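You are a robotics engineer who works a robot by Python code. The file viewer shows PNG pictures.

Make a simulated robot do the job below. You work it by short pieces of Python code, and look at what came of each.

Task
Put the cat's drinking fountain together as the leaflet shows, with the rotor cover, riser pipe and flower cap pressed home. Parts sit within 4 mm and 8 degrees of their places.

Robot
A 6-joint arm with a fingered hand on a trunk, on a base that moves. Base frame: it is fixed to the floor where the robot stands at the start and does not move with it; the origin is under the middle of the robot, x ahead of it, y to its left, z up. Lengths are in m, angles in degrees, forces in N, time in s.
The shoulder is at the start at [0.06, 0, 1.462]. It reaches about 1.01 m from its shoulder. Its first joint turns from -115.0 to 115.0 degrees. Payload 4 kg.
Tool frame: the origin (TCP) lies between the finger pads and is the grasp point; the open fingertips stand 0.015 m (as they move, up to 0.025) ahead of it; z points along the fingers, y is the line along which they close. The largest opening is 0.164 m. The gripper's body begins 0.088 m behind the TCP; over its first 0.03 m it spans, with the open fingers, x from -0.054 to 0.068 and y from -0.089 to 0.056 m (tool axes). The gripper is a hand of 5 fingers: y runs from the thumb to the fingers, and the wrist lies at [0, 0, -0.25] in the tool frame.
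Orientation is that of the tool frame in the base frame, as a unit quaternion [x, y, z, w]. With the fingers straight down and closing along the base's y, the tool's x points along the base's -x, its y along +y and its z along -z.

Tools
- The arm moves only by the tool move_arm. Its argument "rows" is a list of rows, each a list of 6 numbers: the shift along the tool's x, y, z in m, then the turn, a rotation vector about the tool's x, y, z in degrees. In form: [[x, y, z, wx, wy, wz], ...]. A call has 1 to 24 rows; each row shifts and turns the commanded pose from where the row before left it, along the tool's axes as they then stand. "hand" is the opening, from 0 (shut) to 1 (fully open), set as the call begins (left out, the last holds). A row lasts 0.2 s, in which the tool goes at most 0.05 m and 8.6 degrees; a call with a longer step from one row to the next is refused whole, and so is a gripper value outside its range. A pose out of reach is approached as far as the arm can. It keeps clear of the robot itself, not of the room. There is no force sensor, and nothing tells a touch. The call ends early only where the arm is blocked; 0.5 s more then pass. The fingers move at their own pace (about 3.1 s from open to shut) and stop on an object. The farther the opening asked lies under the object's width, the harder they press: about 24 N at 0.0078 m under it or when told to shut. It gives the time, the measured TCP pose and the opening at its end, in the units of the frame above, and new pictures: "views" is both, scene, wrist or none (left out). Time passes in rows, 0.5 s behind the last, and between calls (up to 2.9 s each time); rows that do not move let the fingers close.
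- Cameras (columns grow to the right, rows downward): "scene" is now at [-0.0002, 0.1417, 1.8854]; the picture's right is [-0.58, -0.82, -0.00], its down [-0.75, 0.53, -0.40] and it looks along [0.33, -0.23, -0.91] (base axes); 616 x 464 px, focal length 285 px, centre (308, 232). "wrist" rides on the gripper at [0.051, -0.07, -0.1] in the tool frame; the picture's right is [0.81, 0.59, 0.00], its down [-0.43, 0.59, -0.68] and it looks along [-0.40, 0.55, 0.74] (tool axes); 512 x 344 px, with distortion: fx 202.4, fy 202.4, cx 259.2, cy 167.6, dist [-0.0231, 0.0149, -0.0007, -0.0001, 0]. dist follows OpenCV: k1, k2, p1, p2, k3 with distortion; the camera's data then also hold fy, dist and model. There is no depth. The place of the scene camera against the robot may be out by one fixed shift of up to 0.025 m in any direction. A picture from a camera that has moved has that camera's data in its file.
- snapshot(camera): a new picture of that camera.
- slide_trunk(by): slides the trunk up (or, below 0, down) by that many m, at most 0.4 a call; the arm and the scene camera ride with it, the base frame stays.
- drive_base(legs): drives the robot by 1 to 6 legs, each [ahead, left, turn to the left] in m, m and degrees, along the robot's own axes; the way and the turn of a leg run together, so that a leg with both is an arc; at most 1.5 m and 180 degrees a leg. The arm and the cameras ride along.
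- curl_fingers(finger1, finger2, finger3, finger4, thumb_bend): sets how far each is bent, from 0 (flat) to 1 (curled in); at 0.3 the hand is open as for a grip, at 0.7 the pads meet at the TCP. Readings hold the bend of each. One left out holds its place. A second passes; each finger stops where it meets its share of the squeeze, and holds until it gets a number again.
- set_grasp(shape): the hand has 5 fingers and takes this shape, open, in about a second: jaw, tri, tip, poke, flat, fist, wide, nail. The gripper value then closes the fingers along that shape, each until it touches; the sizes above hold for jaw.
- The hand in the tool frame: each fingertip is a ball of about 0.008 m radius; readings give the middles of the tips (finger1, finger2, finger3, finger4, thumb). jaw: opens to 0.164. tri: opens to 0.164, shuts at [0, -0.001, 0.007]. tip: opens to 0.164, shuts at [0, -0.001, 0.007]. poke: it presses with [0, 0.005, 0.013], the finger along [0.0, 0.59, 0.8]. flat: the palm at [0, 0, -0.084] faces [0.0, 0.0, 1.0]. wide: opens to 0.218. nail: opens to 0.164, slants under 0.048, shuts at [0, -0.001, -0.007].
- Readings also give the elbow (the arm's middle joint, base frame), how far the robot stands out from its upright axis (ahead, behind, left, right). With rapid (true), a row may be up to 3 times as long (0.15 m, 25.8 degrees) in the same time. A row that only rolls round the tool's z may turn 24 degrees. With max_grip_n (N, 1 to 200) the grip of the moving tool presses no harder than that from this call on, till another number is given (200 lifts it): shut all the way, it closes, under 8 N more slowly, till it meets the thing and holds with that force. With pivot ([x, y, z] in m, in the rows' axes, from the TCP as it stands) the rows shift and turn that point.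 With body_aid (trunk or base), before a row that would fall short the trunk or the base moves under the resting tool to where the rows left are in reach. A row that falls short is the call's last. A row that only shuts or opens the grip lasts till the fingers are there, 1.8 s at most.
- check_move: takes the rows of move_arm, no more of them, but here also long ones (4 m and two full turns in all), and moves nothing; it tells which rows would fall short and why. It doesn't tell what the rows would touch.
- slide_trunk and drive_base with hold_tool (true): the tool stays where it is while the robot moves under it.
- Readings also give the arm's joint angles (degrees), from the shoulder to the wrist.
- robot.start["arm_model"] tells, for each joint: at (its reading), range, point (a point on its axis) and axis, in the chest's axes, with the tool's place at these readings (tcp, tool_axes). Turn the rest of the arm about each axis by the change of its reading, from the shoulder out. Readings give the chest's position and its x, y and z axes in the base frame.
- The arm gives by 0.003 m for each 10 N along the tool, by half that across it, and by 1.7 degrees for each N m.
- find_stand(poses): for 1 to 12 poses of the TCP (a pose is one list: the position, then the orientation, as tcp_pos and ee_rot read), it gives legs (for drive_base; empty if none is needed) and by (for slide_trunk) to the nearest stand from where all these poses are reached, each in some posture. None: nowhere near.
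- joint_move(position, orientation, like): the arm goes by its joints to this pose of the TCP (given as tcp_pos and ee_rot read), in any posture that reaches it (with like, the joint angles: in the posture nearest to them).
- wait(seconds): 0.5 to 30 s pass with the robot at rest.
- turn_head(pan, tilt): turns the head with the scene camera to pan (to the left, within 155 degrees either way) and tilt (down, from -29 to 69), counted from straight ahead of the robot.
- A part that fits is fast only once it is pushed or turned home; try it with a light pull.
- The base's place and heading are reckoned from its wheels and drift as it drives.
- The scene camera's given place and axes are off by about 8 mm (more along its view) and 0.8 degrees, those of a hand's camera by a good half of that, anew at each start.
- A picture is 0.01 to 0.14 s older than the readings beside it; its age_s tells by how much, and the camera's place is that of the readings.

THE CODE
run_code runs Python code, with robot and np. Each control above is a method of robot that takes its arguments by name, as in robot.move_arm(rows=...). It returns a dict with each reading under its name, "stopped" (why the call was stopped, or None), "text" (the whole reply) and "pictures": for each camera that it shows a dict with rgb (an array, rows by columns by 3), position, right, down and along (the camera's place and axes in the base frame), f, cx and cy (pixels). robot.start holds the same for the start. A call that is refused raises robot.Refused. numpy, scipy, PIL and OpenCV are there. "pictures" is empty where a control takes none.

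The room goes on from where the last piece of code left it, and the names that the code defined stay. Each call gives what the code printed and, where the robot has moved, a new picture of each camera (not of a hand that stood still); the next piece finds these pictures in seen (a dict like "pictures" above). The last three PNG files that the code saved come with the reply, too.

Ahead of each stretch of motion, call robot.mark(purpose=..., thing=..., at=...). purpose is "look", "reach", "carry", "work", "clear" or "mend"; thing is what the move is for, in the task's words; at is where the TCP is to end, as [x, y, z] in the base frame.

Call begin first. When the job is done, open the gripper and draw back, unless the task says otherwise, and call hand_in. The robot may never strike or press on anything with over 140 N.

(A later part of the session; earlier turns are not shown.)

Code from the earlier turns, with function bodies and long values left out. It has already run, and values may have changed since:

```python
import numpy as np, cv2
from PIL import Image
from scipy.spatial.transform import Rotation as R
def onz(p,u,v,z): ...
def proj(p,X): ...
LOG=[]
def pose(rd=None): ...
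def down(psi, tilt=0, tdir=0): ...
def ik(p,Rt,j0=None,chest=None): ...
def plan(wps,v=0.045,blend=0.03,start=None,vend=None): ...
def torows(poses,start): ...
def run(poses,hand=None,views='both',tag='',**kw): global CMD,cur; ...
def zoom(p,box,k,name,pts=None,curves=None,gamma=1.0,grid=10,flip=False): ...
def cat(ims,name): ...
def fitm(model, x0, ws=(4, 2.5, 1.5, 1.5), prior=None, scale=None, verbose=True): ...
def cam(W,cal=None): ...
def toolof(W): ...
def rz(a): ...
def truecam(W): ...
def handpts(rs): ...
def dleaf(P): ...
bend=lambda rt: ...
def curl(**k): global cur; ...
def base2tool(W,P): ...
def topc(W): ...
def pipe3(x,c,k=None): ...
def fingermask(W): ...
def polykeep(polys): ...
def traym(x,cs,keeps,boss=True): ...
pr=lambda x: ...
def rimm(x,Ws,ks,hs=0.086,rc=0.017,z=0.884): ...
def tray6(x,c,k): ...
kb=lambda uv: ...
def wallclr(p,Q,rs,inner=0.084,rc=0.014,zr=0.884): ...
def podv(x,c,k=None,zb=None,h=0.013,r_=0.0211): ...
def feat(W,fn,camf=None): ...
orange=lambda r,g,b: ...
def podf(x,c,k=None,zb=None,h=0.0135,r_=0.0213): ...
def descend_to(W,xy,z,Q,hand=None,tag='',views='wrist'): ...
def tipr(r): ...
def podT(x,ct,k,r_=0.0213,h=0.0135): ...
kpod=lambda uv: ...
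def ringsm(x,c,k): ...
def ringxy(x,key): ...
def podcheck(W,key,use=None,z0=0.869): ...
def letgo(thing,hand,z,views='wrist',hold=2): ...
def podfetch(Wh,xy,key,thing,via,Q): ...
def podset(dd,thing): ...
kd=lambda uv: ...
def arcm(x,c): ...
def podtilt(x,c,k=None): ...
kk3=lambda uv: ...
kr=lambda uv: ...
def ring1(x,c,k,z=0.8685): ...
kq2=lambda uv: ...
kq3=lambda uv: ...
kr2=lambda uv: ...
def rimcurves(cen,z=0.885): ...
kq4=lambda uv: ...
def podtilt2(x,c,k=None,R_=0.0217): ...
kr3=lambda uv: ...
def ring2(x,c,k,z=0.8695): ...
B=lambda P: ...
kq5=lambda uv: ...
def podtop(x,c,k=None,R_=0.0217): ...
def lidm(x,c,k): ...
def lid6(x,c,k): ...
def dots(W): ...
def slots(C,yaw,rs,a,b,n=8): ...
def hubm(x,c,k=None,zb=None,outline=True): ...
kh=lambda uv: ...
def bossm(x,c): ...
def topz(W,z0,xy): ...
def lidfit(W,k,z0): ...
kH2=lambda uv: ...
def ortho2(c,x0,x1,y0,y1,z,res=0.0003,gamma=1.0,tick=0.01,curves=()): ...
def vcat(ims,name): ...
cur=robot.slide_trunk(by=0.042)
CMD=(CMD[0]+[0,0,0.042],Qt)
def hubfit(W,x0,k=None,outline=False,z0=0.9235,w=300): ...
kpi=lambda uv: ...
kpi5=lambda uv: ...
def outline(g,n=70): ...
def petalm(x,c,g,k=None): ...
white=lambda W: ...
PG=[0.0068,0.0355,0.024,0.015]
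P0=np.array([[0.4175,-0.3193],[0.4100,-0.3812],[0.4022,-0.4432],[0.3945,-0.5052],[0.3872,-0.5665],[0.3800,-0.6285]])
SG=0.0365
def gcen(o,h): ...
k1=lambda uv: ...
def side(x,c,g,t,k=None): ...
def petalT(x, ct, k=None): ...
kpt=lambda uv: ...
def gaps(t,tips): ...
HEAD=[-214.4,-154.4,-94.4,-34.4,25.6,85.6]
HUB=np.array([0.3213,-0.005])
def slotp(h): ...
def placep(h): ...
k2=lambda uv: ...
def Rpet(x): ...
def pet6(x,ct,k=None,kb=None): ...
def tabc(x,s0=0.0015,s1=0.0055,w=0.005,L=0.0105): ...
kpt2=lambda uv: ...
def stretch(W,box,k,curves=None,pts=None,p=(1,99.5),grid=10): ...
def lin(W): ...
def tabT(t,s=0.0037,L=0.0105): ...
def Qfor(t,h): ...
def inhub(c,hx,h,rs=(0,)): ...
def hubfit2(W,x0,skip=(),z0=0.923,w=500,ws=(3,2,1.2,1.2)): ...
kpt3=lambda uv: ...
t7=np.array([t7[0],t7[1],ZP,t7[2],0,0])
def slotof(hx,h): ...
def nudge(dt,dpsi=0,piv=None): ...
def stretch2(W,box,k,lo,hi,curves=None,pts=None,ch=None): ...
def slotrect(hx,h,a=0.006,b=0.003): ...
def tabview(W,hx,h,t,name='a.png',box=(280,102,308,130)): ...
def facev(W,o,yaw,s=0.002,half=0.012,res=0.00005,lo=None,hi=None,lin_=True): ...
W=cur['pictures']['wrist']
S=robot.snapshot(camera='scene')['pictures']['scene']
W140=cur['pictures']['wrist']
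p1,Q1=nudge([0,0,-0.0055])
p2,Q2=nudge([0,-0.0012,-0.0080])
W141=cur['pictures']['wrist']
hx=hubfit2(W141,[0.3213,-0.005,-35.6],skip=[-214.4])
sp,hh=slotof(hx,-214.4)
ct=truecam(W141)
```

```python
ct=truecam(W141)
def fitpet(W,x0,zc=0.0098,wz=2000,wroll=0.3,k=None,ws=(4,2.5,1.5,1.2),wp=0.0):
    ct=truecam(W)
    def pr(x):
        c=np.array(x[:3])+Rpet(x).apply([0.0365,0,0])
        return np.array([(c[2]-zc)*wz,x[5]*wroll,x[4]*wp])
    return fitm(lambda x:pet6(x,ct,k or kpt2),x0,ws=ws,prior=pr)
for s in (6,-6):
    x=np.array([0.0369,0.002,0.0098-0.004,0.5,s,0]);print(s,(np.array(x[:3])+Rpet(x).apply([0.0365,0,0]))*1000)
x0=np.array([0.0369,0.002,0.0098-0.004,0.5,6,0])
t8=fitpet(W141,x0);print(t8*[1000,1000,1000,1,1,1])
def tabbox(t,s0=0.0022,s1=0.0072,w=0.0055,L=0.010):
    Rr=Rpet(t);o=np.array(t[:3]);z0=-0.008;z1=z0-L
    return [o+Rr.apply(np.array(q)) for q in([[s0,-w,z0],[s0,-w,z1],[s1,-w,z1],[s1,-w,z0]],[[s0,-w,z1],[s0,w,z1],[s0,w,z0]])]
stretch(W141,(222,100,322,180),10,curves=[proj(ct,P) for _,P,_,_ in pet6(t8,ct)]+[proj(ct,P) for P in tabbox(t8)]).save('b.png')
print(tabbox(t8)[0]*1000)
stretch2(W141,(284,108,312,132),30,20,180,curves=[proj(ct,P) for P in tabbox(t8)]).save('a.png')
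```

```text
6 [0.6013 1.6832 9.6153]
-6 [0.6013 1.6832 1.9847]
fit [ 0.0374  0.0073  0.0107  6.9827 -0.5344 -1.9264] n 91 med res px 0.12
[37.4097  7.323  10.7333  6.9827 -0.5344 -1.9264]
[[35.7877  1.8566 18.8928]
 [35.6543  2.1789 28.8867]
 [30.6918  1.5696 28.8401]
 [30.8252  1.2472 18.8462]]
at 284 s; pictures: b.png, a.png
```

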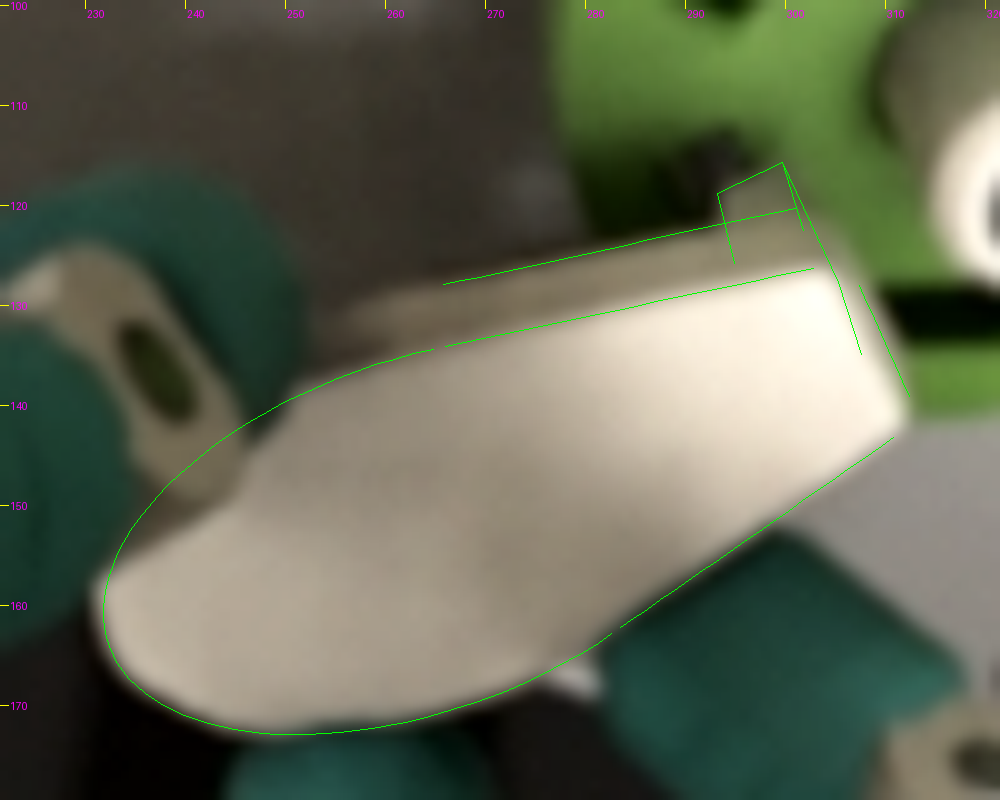

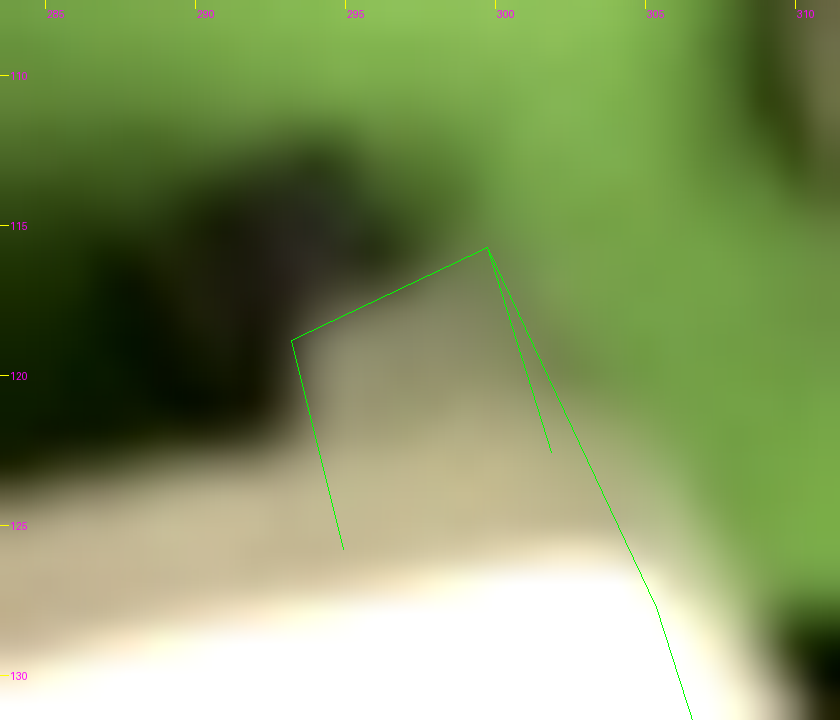

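```python
def pet7(x,ct,k=None):
    Rr=Rpet(x);o=np.array(x[:3]);L=outline(PG)
    out=[(ct,o+Rr.apply(P),None,k) for P in L[:3]]
    near=L[2] if (Rr.apply([0,-1,0])@(ct['position']-o))>0 else L[0]
    out.append((ct,o+Rr.apply(near[4:]-[0,0,0.008]),None,k))
    return out
res=[]
ims=[]
for pit in (0,3,6,9,12):
    x0=np.array([0.0369,0.006-pit*0.0005,0.0098-0.0365*np.sin(np.radians(pit)),6-pit*0.8,pit,0])
    def pr(x):
        c=np.array(x[:3])+Rpet(x).apply([0.0365,0,0])
        return np.array([(c[2]-0.0098)*3000,x[5]*0.3,(x[4]-pit)*20])
    t=fitm(lambda x:pet7(x,ct,kpt2),x0,ws=(3,2,1.2,1.2),prior=pr,verbose=True)
    L=outline(PG);e=np.array([[0,-PG[0],0],[0,PG[0],0],[0,PG[0],-.008],[0,-PG[0],-.008],[0,-PG[0],0]])
    ims.append(stretch(W141,(284,110,316,146),8,curves=[proj(ct,P) for _,P,_,_ in pet7(t,ct)]+[proj(ct,P) for P in tabbox(t)]+[proj(ct,t[:3]+Rpet(t).apply(e))]))
    res.append(t)
cat(ims,'a.png')
cat([stretch(LOG[i][1]['pictures']['wrist'],(280,102,318,146),7) for i in (121,122,123,124)],'b.png')
cat([stretch(w,(280,102,318,146),7) for w in (LOG[125][1]['pictures']['wrist'],W140,W141)],'c.png')
```

```text
fit [ 0.0376  0.0067  0.0099  6.3259  0.0003 -1.4048] n 78 med res px 0.12
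fit [ 0.037   0.005   0.008   4.2003  3.0002 -2.4549] n 77 med res px 0.11
fit [ 0.0362  0.0034  0.006   2.385   5.9999 -3.8938] n 76 med res px 0.11
fit [ 0.0352  0.0018  0.0041  0.8789  8.9994 -5.7045] n 74 med res px 0.12
fit [ 0.034   0.0002  0.0021 -0.3647 11.9988 -7.6719] n 72 med res px 0.17
at 284 s; pictures: a.png, b.png, c.png
```

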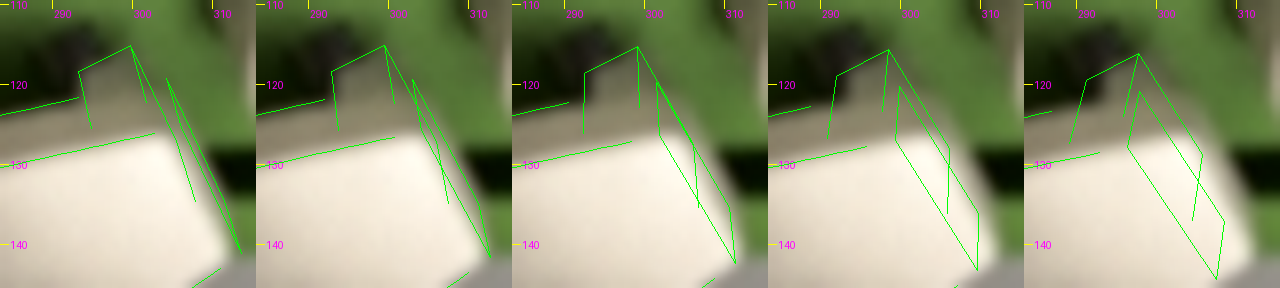

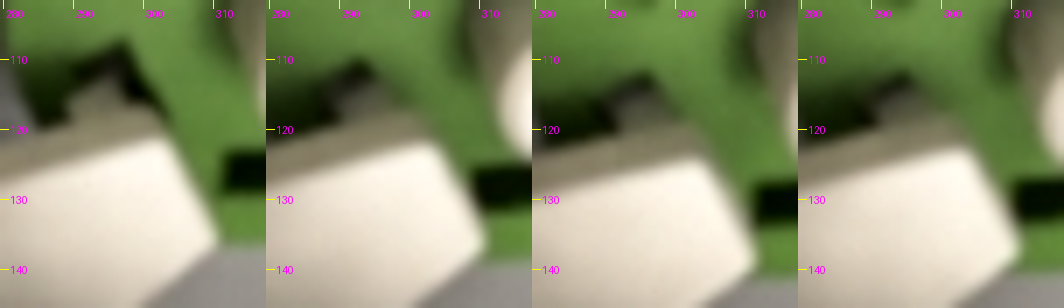

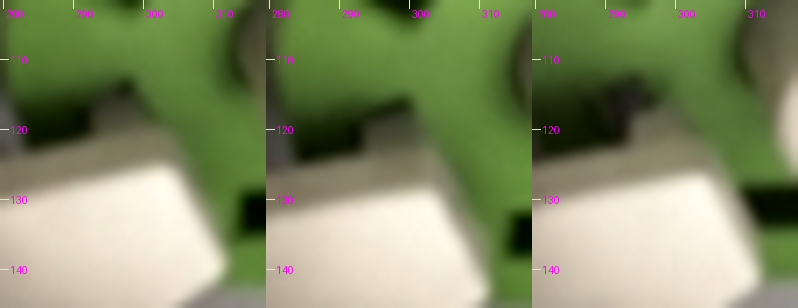

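```python
def toolray(W,u,v,z): return onz(truecam(W),u,v,z)
def slotframe(W,hx,h):
    sp,hh=slotof(hx,h);C=base2tool(W,sp);Mb=down(hh).as_matrix()
    M=np.stack([base2tool(W,sp+0.01*Mb[:,i])-C for i in range(3)],1)/0.01
    return C,R.from_matrix(M)
def tabstate(SF,TAB):
    C,M=SF;L,Rt=TAB;q=M.inv().apply(L-C)*1000;e=(M.inv()*Rt).as_euler('yxz',degrees=True)
    return dict(a=round(q[0]+3.05,2),b=round(q[1]+6,2),d=round(q[2],2),pitch=round(e[0],1),roll=round(-e[1],1),yaw=round(e[2],1))
def tabpose(SF,TAB,a,b,d,roll,pitch,base=None,yaw=0):
    C,M=SF;L,Rt=TAB;p,Q=base or CMD
    Lw=C+M.apply(np.array([a-3.05,b-6,d])/1000);Rw=M*R.from_euler('yxz',[pitch,-roll,yaw],degrees=True)
    Rn=Rw*Rt.inv();pn=Lw-Rn.apply(L)
    return p+Q.apply(pn),Q*Rn
L=toolray(W141,293.4,118.2,0.0235);print(L*1000)
TAB=(L,R.from_euler('yz',[7,1.5],degrees=True))
SF=slotframe(W141,hx,-214.4);print(SF[0]*1000,SF[1].as_euler('yxz',degrees=True));print(tabstate(SF,TAB))
s0=tabstate(SF,TAB)
path=[tabpose(SF,TAB,s0['a']+(2.6-s0['a'])*f,s0['b']+(3.3-s0['b'])*f,s0['d']+(-5-s0['d'])*f,15*f,7,yaw=s0['yaw']*(1-f)) for f in (0.3,0.7,1)]+[tabpose(SF,TAB,2.6,2.8,-3,15,7)]
print(robot.check_move(rows=torows(path,CMD))['text'])
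print(np.round(torows(path,CMD),4))
```

```text
[32.0161 -1.7918 23.5   ]
[31.0333  3.1087 28.7426] [-0.0153 -0.1147  3.2289]
{'a': np.float64(3.75), 'b': np.float64(1.06), 'd': np.float64(-5.25), 'pitch': np.float64(7.0), 'roll': np.float64(-0.1), 'yaw': np.float64(-1.7)}
would fall short: row 3 (row 3: the arm can't take that pose from this posture; short by 0.001 m and 4.0 degrees; another posture of the arm reaches the last pose; with body_aid the robot looks for a place from which the rows are in reach)
fingertips at the last pose, as now bent (base frame): [[0.398, -0.001, 0.951], [0.283, 0.004, 0.948], [0.262, 0.022, 0.947], [0.228, 0.101, 0.937], [0.293, 0.044, 0.936]]
[[-0.0003 -0.0015 -0.0001 -4.6116 -0.1601  0.5379]
 [-0.0004 -0.002  -0.     -5.9955 -0.2458  0.6745]
 [-0.0003 -0.0015  0.     -4.4955 -0.2303  0.4976]
 [ 0.     -0.001   0.0018  0.      0.      0.    ]]
at 284 s; pictures: scene, wrist
```

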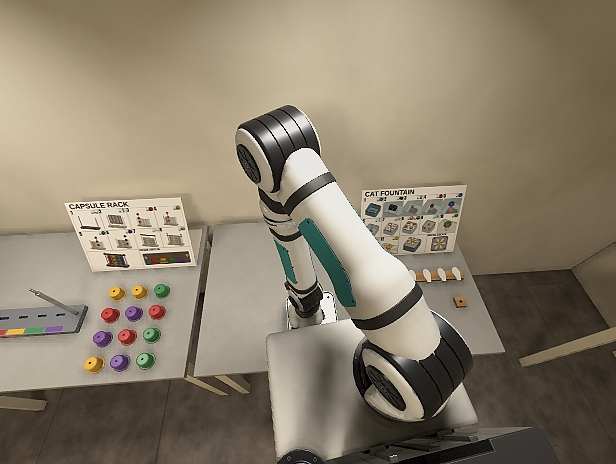

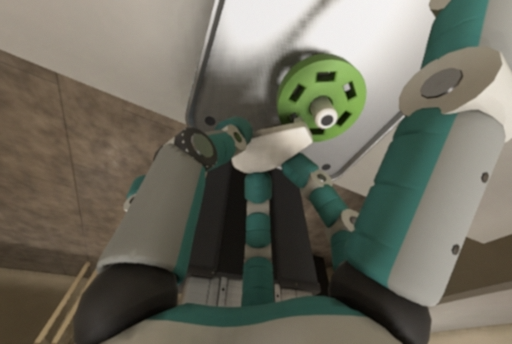

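```python
TW=0.011
def lowc(TAB,sg):
    L,Rt=TAB;return L if sg>0 else L+Rt.apply([0,TW,0])
def tabstate(SF,TAB,sg=1):
    C,M=SF;L,Rt=TAB;q=M.inv().apply(lowc(TAB,sg)-C)*1000;e=(M.inv()*Rt).as_euler('yxz',degrees=True)
    return {k:round(float(v),2) for k,v in dict(a=q[0]+3.05,b=sg*q[1]+6,d=q[2],pitch=e[0],roll=-sg*e[1],yaw=e[2]).items()}
def tabpose(SF,TAB,sg,a,b,d,roll,pitch,yaw=0,base=None):
    C,M=SF;Rt=TAB[1];L=lowc(TAB,sg);p,Q=base or CMD
    Lw=C+M.apply(np.array([a-3.05,sg*(b-6),d])/1000);Rw=M*R.from_euler('yxz',[pitch,-sg*roll,yaw],degrees=True)
    Rn=Rw*Rt.inv();pn=Lw-Rn.apply(L)
    return p+Q.apply(pn),Q*Rn
sg=-1
s0=tabstate(SF,TAB,sg);print(s0)
path=[tabpose(SF,TAB,sg,s0['a']+(2.4-s0['a'])*f,s0['b']+(3.3-s0['b'])*f,s0['d']+(-5-s0['d'])*f,15*f,7,yaw=s0['yaw']*(1-f)) for f in (0.3,0.7,1)]+[tabpose(SF,TAB,sg,2.4,2.8,-3,15,7)]
print(robot.check_move(rows=torows(path,CMD))['text'])
print(np.round(torows(path,CMD),4))
```

```text
{'a': 4.09, 'b': -0.06, 'd': -5.23, 'pitch': 7.02, 'roll': 0.11, 'yaw': -1.73}
every row is in reach
fingertips at the last pose, as now bent (base frame): [[0.39, -0.012, 0.972], [0.281, 0.001, 0.938], [0.26, 0.019, 0.939], [0.225, 0.098, 0.951], [0.292, 0.042, 0.947]]
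[[-0.0004  0.0005 -0.0005  4.3842  0.1169  0.5183]
 [-0.0006  0.0008 -0.0005  5.9955  0.2474  0.6864]
 [-0.0005  0.0006 -0.0003  4.4954  0.2323  0.5063]
 [-0.      0.001   0.0018  0.      0.      0.    ]]
at 284 s; pictures: scene, wrist
```

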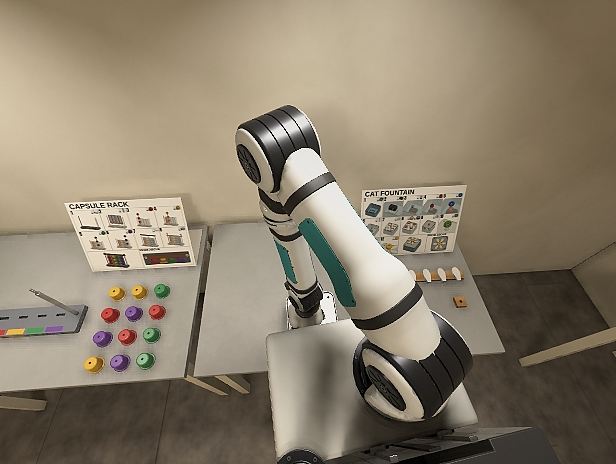

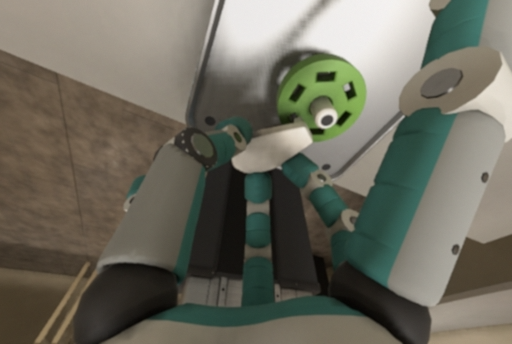

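```python
robot.mark(purpose='carry',thing='petal 1',at=path[-1][0].tolist())
run(path,views='wrist',tag='petal1 rolled')
W142=cur['pictures']['wrist']
def look(W,h,TAB,sg,skip,hx0,name='a.png'):
    hx=hubfit2(W,[hx0[0],hx0[1],hx0[3]],skip=skip)
    SF=slotframe(W,hx,h);print('hub',hx,'state',tabstate(SF,TAB,sg))
    ct=truecam(W);L,Rt=TAB
    tb=[L+Rt.apply(np.array(q)/1000) for q in([[0,0,-10],[0,0,0],[5,0,0],[5,0,-10]],[[5,0,0],[5,11,0]])]
    u,v=proj(ct,L)[0];box=(u-16,v-16,u+24,v+24)
    cat([zoom(W,box,14,None,gamma=0.7,grid=5,curves=[proj(cam(W),slotrect(hx,h))]+[proj(ct,P) for P in tb]),zoom(W,box,14,None,gamma=0.7,grid=5)],name)
    return hx,SF
hx,SF=look(W142,-214.4,TAB,sg,[-214.4],hx)
```

```text
t 285.5 tcp [0.2797 0.0253 0.951 ] err mm [ 1.8 -0.3 -0.3] rot err [-0.1 -0.   0. ] w 0.0997 j [-19.4, 61.1, 0.0, 144.1, -13.6, -38.5, 155.7] chest z 1.4398 stopped None
fit [  0.3206  -0.0058   0.9243 -36.5291] n 121 med res px 0.23
hub [  0.3206  -0.0058   0.9243 -36.5291] state {'a': 2.54, 'b': 3.01, 'd': -2.02, 'pitch': 7.0, 'roll': 14.89, 'yaw': -0.46}
at 286 s; pictures: scene, wrist, a.png
```

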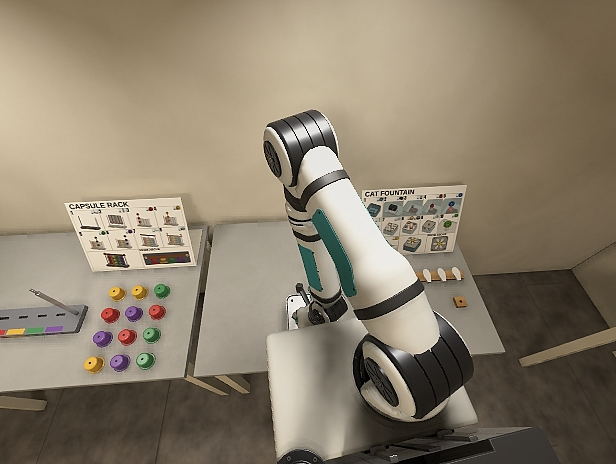

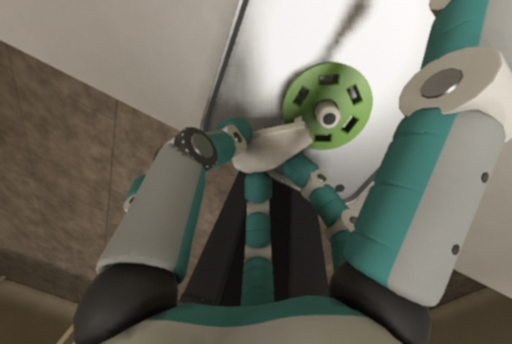

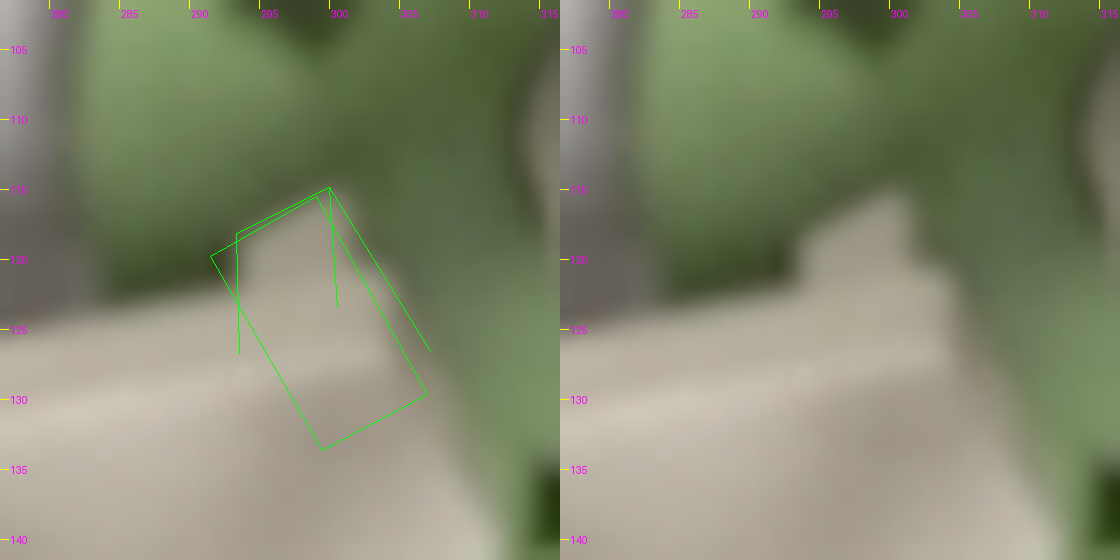

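```python
SF=(SF[0]+SF[1].apply([0,0,0.0004]),SF[1])
path=[tabpose(SF,TAB,sg,a,b,d,15,7) for a,b,d in ((1.8,2.4,0),(0.4,2.3,1.3),(0.3,0.1,2.4),(0.4,0.1,4.5))]
robot.mark(purpose='carry',thing='petal 1',at=path[-1][0].tolist())
run(path,views='wrist',tag='petal1 corner in')
W143=cur['pictures']['wrist']
hx,SF=look(W143,-214.4,TAB,sg,[-214.4],hx)
```

```text
t 286.6 tcp [0.2764 0.0238 0.9461] err mm [ 1.8 -0.9  1.7] rot err [-0.1  0.1 -0. ] w 0.0997 j [-19.6, 62.7, 0.0, 143.6, -13.0, -39.5, 155.7] chest z 1.4398 stopped None
fit [  0.3212  -0.005    0.9241 -35.671 ] n 121 med res px 0.25
hub [  0.3212  -0.005    0.9241 -35.671 ] state {'a': 0.51, 'b': 1.01, 'd': 4.79, 'pitch': 7.05, 'roll': 14.84, 'yaw': 0.93}
at 287 s; pictures: scene, wrist, a.png
```

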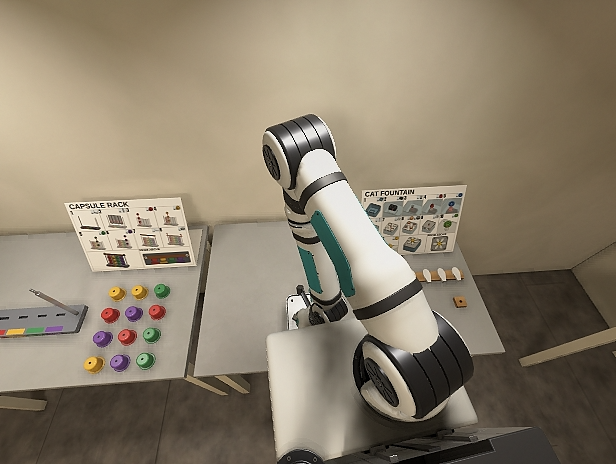

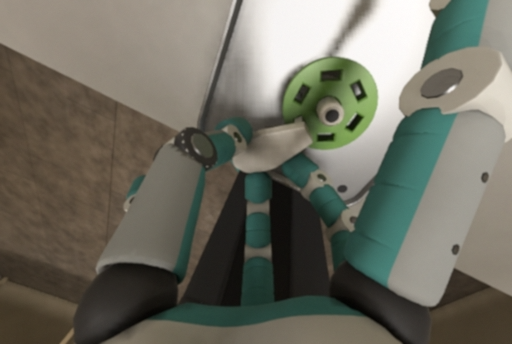

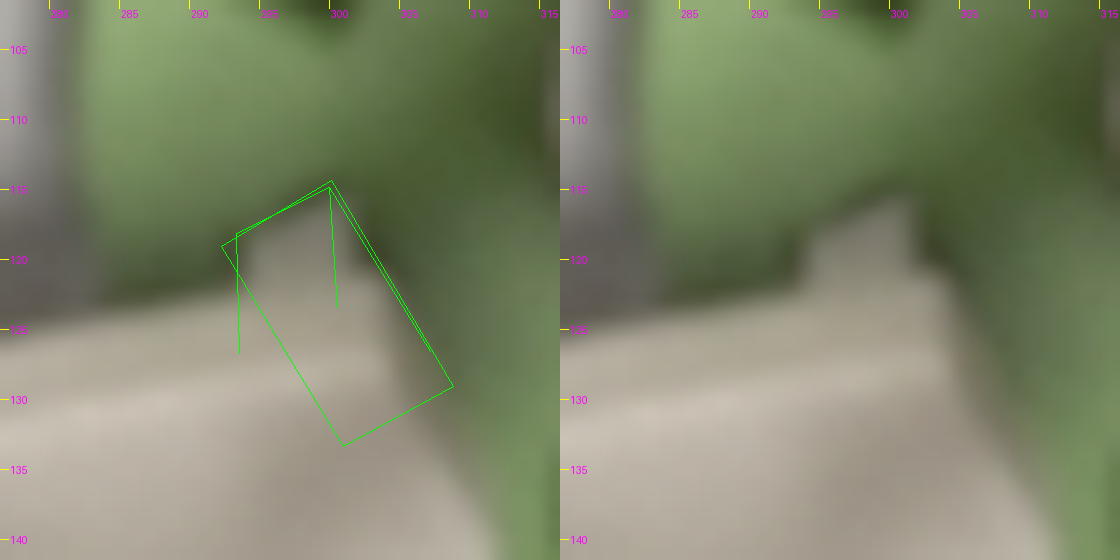

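```python
SF=(SF[0]+SF[1].apply([0,0,0.0003]),SF[1])
path=[tabpose(SF,TAB,sg,*q) for q in ((0.5,0.8,5.2,10,5),(0.5,0.6,6.3,5,2.5),(0.55,0.5,8,0.5,0.3),(0.55,0.4,10.3,0,0))]
print(robot.check_move(rows=torows(path,CMD))['text'])
print([ik(p,q) for p,q in path])
```

```text
every row is in reach
fingertips at the last pose, as now bent (base frame): [[0.395, -0.007, 0.939], [0.281, 0.001, 0.931], [0.26, 0.019, 0.935], [0.226, 0.098, 0.945], [0.292, 0.043, 0.932]]
[(array([-20.2,  60.6,   0. , 141.8, -14.7, -30.6, 157.4]), 0.0), (array([-21. ,  58.9,   0. , 139.1, -19.1, -20.8, 162.9]), 0.0), (array([-21.6,  58.2,   0. , 136.1, -28.7, -12.7, 173.7]), 0.0), (array([-21.6,  58.6,   0. , 135.5, -30.5, -12. , 175.5]), 0.0)]
at 287 s; pictures: scene, wrist
```

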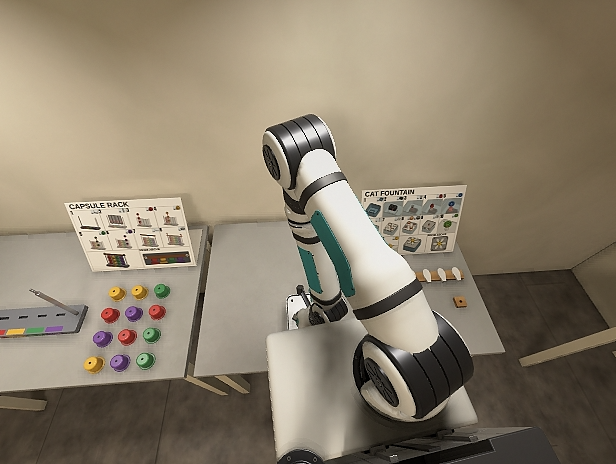

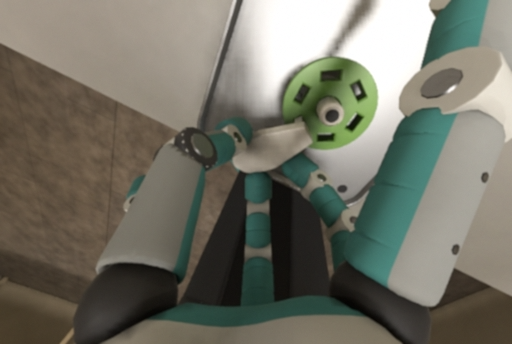

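```python
path=[tabpose(SF,TAB,sg,*q) for q in ((0.5,0.8,5.2,10,5),(0.5,0.6,6.3,5,3),(0.5,0.5,8,1.5,2),(0.5,0.4,10.3,1,2))]
print([ik(p,q)[0][-1] for p,q in path])
robot.mark(purpose='carry',thing='petal 1',at=path[-1][0].tolist())
run(path,views='wrist',tag='petal1 seat')
W144=cur['pictures']['wrist']
hx,SF=look(W144,-214.4,TAB,sg,[-214.4],hx)
cat([stretch(W144,(222,80,362,190),5),stretch(W143,(222,80,362,190),5)],'b.png')
```

```text
[np.float64(157.4), np.float64(161.9), np.float64(166.1), np.float64(166.2)]
t 287.7 tcp [0.2814 0.0268 0.9403] err mm [ 2.3 -0.5  0.2] rot err [-0.2 -0.1 -0.3] w 0.0997 j [-23.3, 58.6, 0.0, 136.4, -19.7, -14.3, 166.5] chest z 1.4398 stopped None
fit [  0.3201  -0.0067   0.923  -36.8045] n 107 med res px 0.16
hub [  0.3201  -0.0067   0.923  -36.8045] state {'a': 0.61, 'b': -0.05, 'd': 10.38, 'pitch': 2.13, 'roll': 0.97, 'yaw': -1.14}
at 288 s; pictures: scene, wrist, a.png, b.png
```

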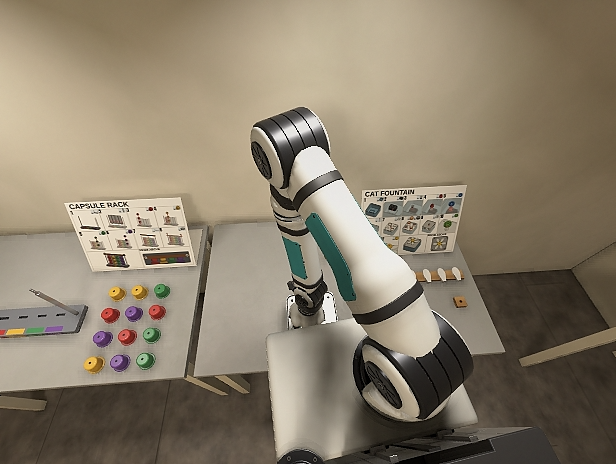

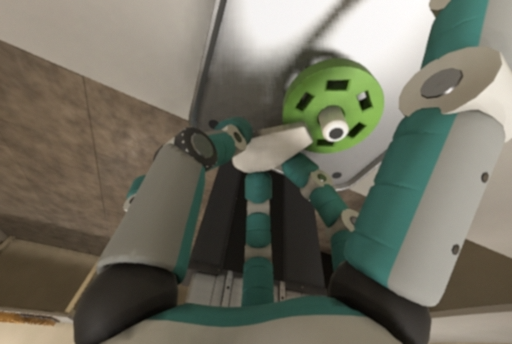

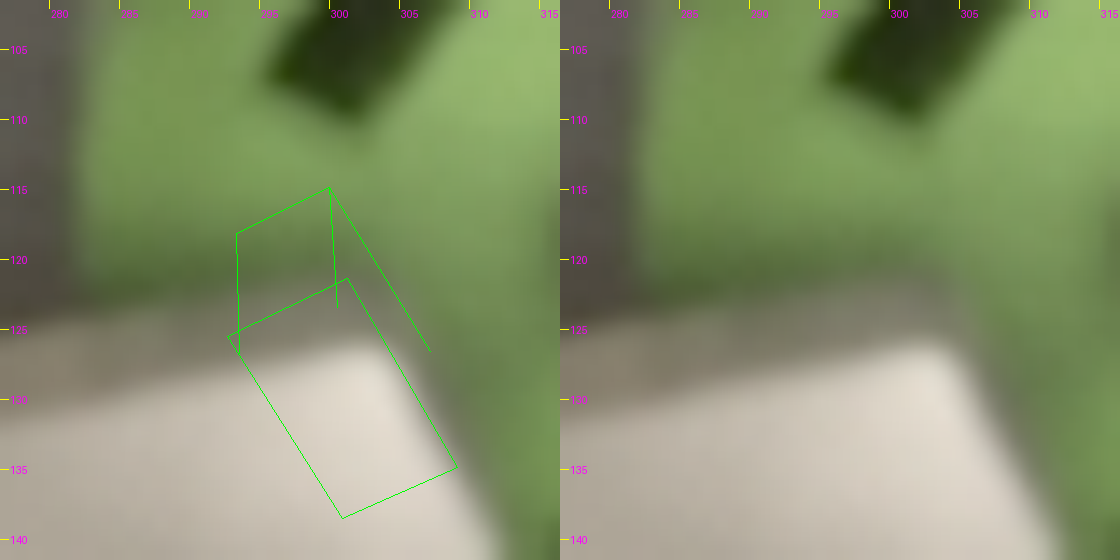

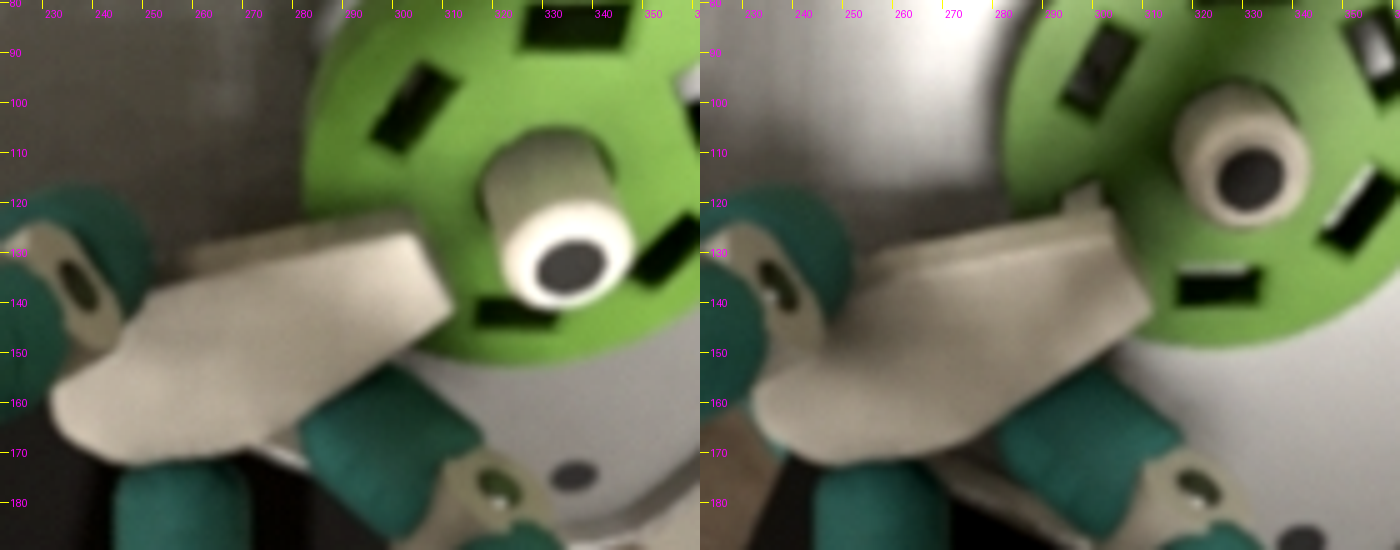

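```python
robot.mark(purpose='clear',thing='petal 1',at=CMD[0].tolist())
curl(finger2=bend(0.031),finger3=bend(0.031),thumb_bend=bend(0.030))
W145=robot.snapshot(camera='wrist')['pictures']['wrist']
cat([stretch(W144,(212,80,362,200),5),stretch(W145,(212,80,362,200),5)],'b.png')
print(P0)
```

```text
t 289.0 bend [0.0, 0.58, 0.58, 0.3, 0.61] tips r [117.8  33.6  31.5  90.7  31.7] z [-10.4   7.3   7.9   7.1   8.4]
[[ 0.4175 -0.3193]
 [ 0.41   -0.3812]
 [ 0.4022 -0.4432]
 [ 0.3945 -0.5052]
 [ 0.3872 -0.5665]
 [ 0.38   -0.6285]]
at 289 s; pictures: scene, wrist, b.png
```

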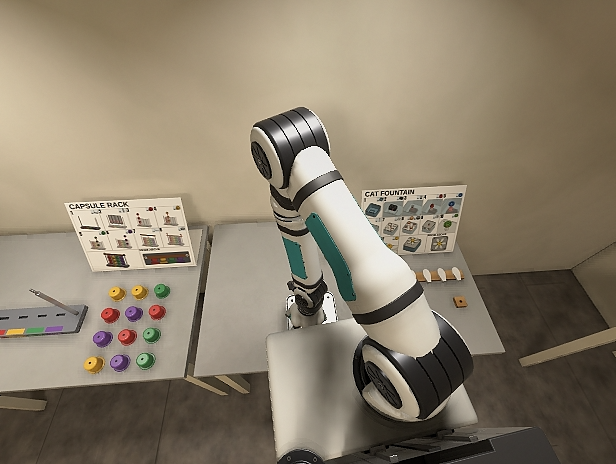

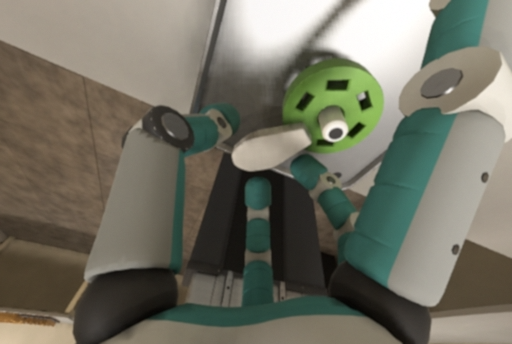

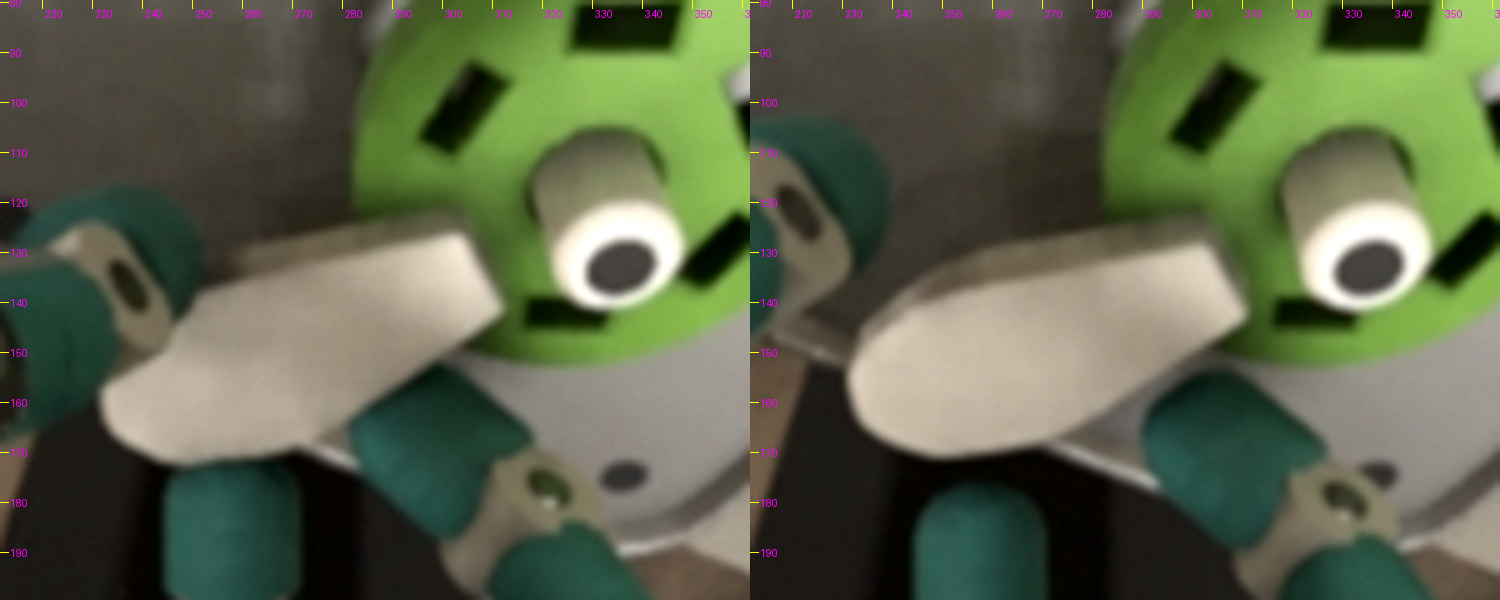

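```python
RS=[0.118,0.032,0.032,0.09,0.031]
def clearpath(ps):
    P,Rr=handpts(RS);ml=1;mf=1
    for p,Q in ps:
        X=p+Q.apply(P);ml=min(ml,(dleaf(X)-Rr).min())
        r=np.linalg.norm(X[:,:2]-HUB,axis=1)
        d=np.hypot(np.maximum(r-0.076,0),np.maximum(X[:,2]-0.934,0))-Rr
        d=np.minimum(d,np.hypot(np.maximum(r-0.007,0),np.maximum(X[:,2]-0.941,0))-Rr)
        if p[2]>0.965 or np.linalg.norm(p[:2]-HUB)>0.07: mf=min(mf,d.min())
    return round(ml*1000),round(mf*1000)
def tohover(o,h,psi0,zh=0.858):
    g=gcen(o,h);p=CMD[0]
    up=np.r_[p[:2],0.985]
    mid=np.r_[0.5*(up[:2]+g[:2])+[-0.01,0],0.985]
    pre=np.r_[g[:2]+[-0.012,0.02],0.905]
    wps=[(up,down(psi0)),(mid,down(0.5*(psi0+h))),(pre,down(h-0.04*(h-psi0))),(np.r_[g[:2],zh],down(h))]
    return plan(wps,v=0.062,blend=0.025,vend=0.015)
ps=tohover([0.409,-0.3815],-6.4,-215.5)
print(len(ps),clearpath(ps),SG);print(np.round([p for p,q in ps[:4]],3))
print(robot.check_move(rows=torows(ps[:24],CMD))['text'])
```

```text
23 (36, 21) 0.0365
[[ 0.279  0.027  0.97 ]
 [ 0.286  0.008  0.985]
 [ 0.293 -0.013  0.985]
 [ 0.3   -0.033  0.985]]
every row is in reach
fingertips at the last pose, as now bent (base frame): [[0.332, -0.41, 0.868], [0.431, -0.357, 0.85], [0.468, -0.363, 0.85], [0.529, -0.424, 0.851], [0.444, -0.418, 0.849]]
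at 289 s; pictures: scene, wrist
```

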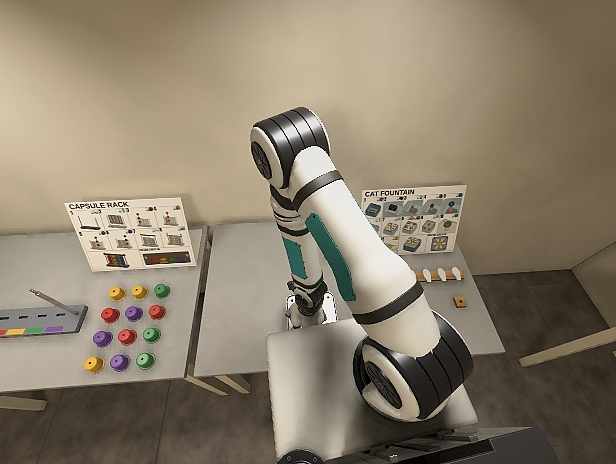

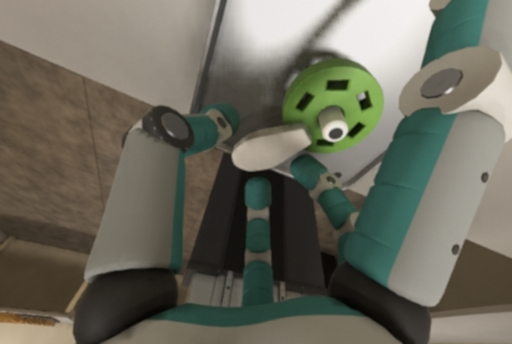

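```python
ps=[(CMD[0]+[0,0,0.011],CMD[1])]+ps
robot.mark(purpose='reach',thing='petal 2',at=ps[-1][0].tolist())
run(ps,views='both',tag='petal2 hover',rapid=True)
W146=cur['pictures']['wrist'];c=cam(W146)
def restfit(W,o,h,name='a.png'):
    c=cam(W)
    x=fitm(lambda x:petalm([x[0],x[1],0.823,x[2]],c,PG),[o[0],o[1],h],ws=(5,3,1.5,1.2))
    cur_=[proj(c,P) for _,P,_,_ in petalm([x[0],x[1],0.823,x[2]],c,PG)];uv=np.vstack(cur_);m=uv.mean(0)
    stretch(W,(int(m[0]-70),int(m[1]-50),int(m[0]+70),int(m[1]+50)),7,curves=cur_).save(name)
    return x
g2=restfit(W146,[0.409,-0.3815],-6.4)
```

```text
t 294.9 tcp [ 0.4484 -0.3866  0.8596] err mm [ 3.1 -1.   1.6] rot err [ 0.1 -0.1  0.1] w 0.0982 j [37.4, 75.0, 0.0, 91.1, 0.8, 13.8, -122.0] chest z 1.4396 stopped None
fit [ 0.4092 -0.3809 -6.0644] n 116 med res px 0.2
at 295 s; pictures: scene, wrist, a.png
```

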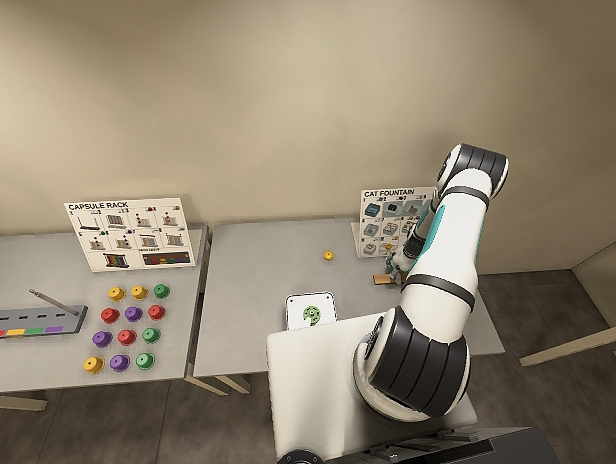

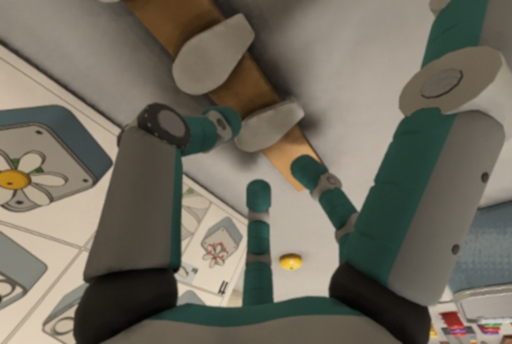

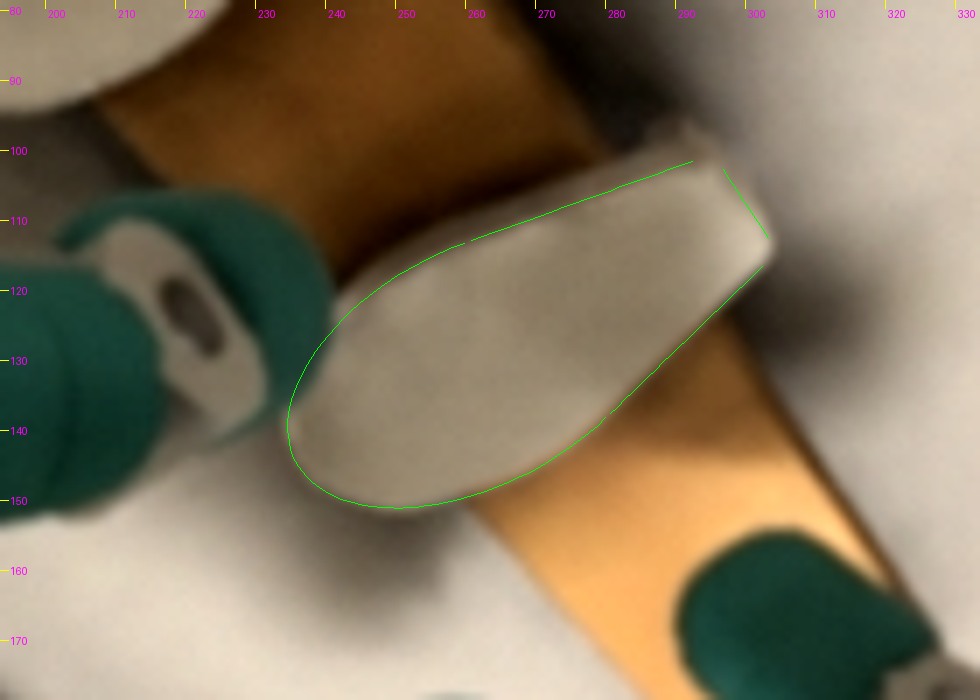

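```python
print(toolof(W146)[0],CMD[0],base2tool(W146,[g2[0],g2[1],0.823])*1000)
def graspdown(W,g,sg_=0.0365,tag=''):
    pt=toolof(W)[0];err=0.6*(0.5*(pt+pose()[0])-CMD[0]);err[2]=0.001
    tgt=np.r_[g[0],g[1],0.8298]+rz(g[2]).apply([sg_,-0.002,0])-err
    p=CMD[0];Q=down(g[2])
    ps=[(np.r_[p[:2]+f1*(tgt-p)[:2],p[2]+f2*(tgt-p)[2]],Q) for f1,f2 in((0.7,0.35),(1,0.7),(1,0.92),(1,1))]
    return run(ps,views='wrist',tag=tag)
robot.mark(purpose='reach',thing='petal 2',at=(gcen(g2,g2[2])+[0,0,0.83]).tolist())
graspdown(W146,g2,tag='petal2 down')
W147=cur['pictures']['wrist']
g2b=restfit(W147,g2[:2],g2[2]);print(base2tool(W147,[g2b[0],g2b[1],0.823])*1000)
```

```text
[ 0.4469 -0.3855  0.8587] [ 0.4453 -0.3856  0.858 ] [37.9942  0.4567 35.6532]
t 296.2 tcp [ 0.4468 -0.3873  0.8301] err mm [ 3.  -0.9  1.3] rot err [ 0.1 -0.1 -0.2] w 0.0982 j [37.6, 79.6, 0.0, 87.2, 1.1, 13.2, -122.4] chest z 1.4396 stopped None
fit [ 0.4095 -0.38   -6.1788] n 115 med res px 0.09
[35.3246  1.6297  7.9728]
at 296 s; pictures: scene, wrist, a.png
```

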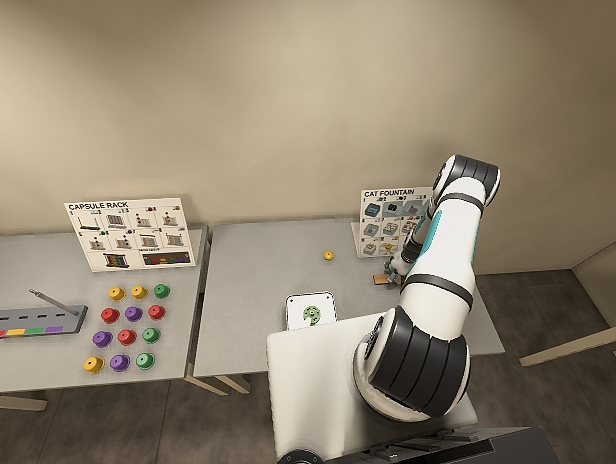

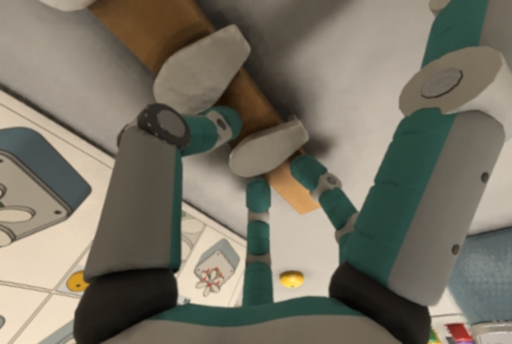

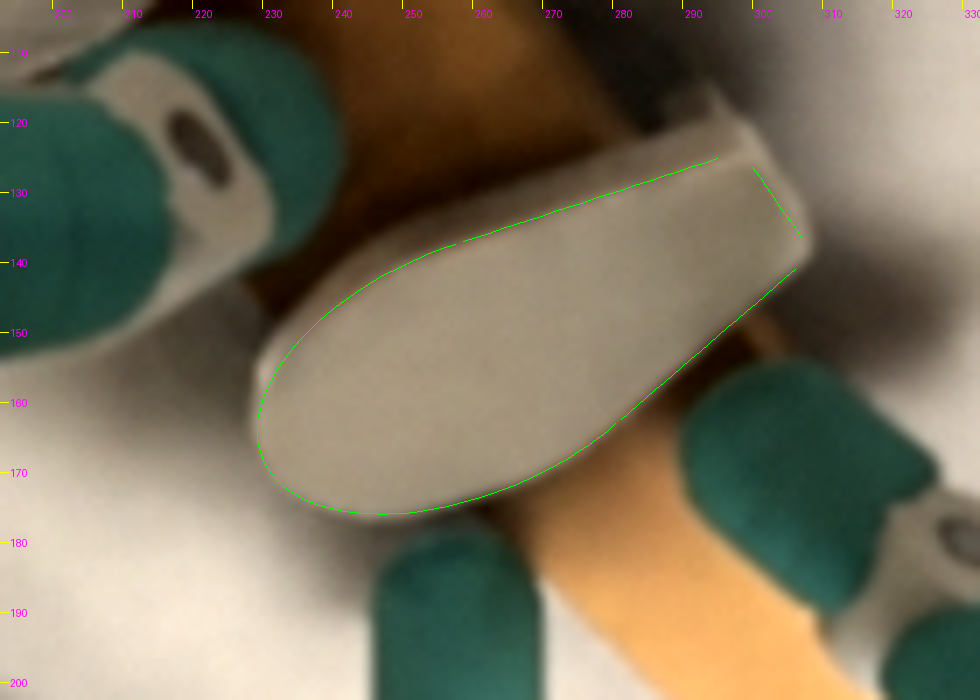

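```python
robot.mark(purpose='reach',thing='petal 2',at=CMD[0].tolist())
curl(finger2=bend(0.017),finger3=bend(0.017),thumb_bend=bend(0.012))
W148=robot.snapshot(camera='wrist')['pictures']['wrist']
print(np.round(np.array(cur['fingertips'])*1000,1))
ct=truecam(W148)
def handfit(W,z=0.008,x0=(0.036,0.002,0),name='a.png'):
    ct=truecam(W)
    x=fitm(lambda x:petalT([x[0],x[1],z,x[2]],ct,kpt2),x0,ws=(4,2.5,1.5,1.2))
    t=np.array([x[0],x[1],z,x[2],0,0])
    stretch(W,(222,100,322,180),10,curves=[proj(ct,P) for _,P,_,_ in pet6(t,ct)]+[proj(ct,P) for P in tabbox(t)]).save(name)
    return t
t=handfit(W148);print(t,gaps(t,cur['fingertips']))
for h in HEAD[1:]:
    for sg in(1,-1):
        Q=down(h)*R.from_euler('yx',[7,-sg*15],degrees=True)
        print(h,sg,ik(np.array(placep(h))+[0,0,0.012],Q,j0=[-20,60,0,135,0,-15,-70-h]))
```

```text
t 297.5 bend [0.0, 0.59, 0.61, 0.3, 0.63] tips r [117.8  29.4  25.4  90.7  25.6] z [-10.4   8.    8.    7.1   8.1]
[[112.1 -36.1 -10.4]
 [ 17.   24.    8. ]
 [-14.9  20.6   8. ]
 [-86.1 -28.5   7.1]
 [ -0.4 -25.6   8.1]]
fit [0.037  0.0007 1.0915] n 62 med res px 0.13
[0.037  0.0007 0.008  1.0915 0.     0.    ] [(np.float64(11.3), np.float64(0.0)), (np.float64(8.8), np.float64(0.0)), (np.float64(10.6), np.float64(-0.1))]
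-154.4 1 (array([-34.6,  62. ,   0. , 143.7,  29.1, -34. ,  72.6]), 0.0)
-154.4 -1 (array([  2.2,  60.6,   0. , 141.3, -39.4, -26.7,  99.3]), 0.0)
-94.4 1 (array([ -2.3,  62.1,   0. , 143.8,  -7.9, -41.9,  12.4]), 0.0)
-94.4 -1 (array([  0.4,  57.6,   0. , 128.2,  43.1,  11.8, -38.7]), 0.0)
-34.4 1 (array([  2.8,  57.8,   0. , 131.6, -56.7, -19.8,  -4.1]), 0.0)
-34.4 -1 (array([-14.1,  58.3,   0. , 119.5, -14.1,  18.7, -26.5]), 0.0)
25.6 1 (array([ -10. ,   58.1,    0. ,  120.7,   46.2,   17.4, -152.6]), 0.0)
25.6 -1 (array([ -30.4,   57.9,    0. ,  122.5,  118.9,  -16.3, -203.1]), 0.0)
85.6 1 (array([ -26.5,   58.1,    0. ,  120.6,    5.2,   17.8, -155.3]), 0.0)
85.6 -1 (array([ -40.8,   58.3,    0. ,  134.9,   40.7,  -24.3, -172.7]), 0.0)
at 298 s; pictures: scene, wrist, a.png
```

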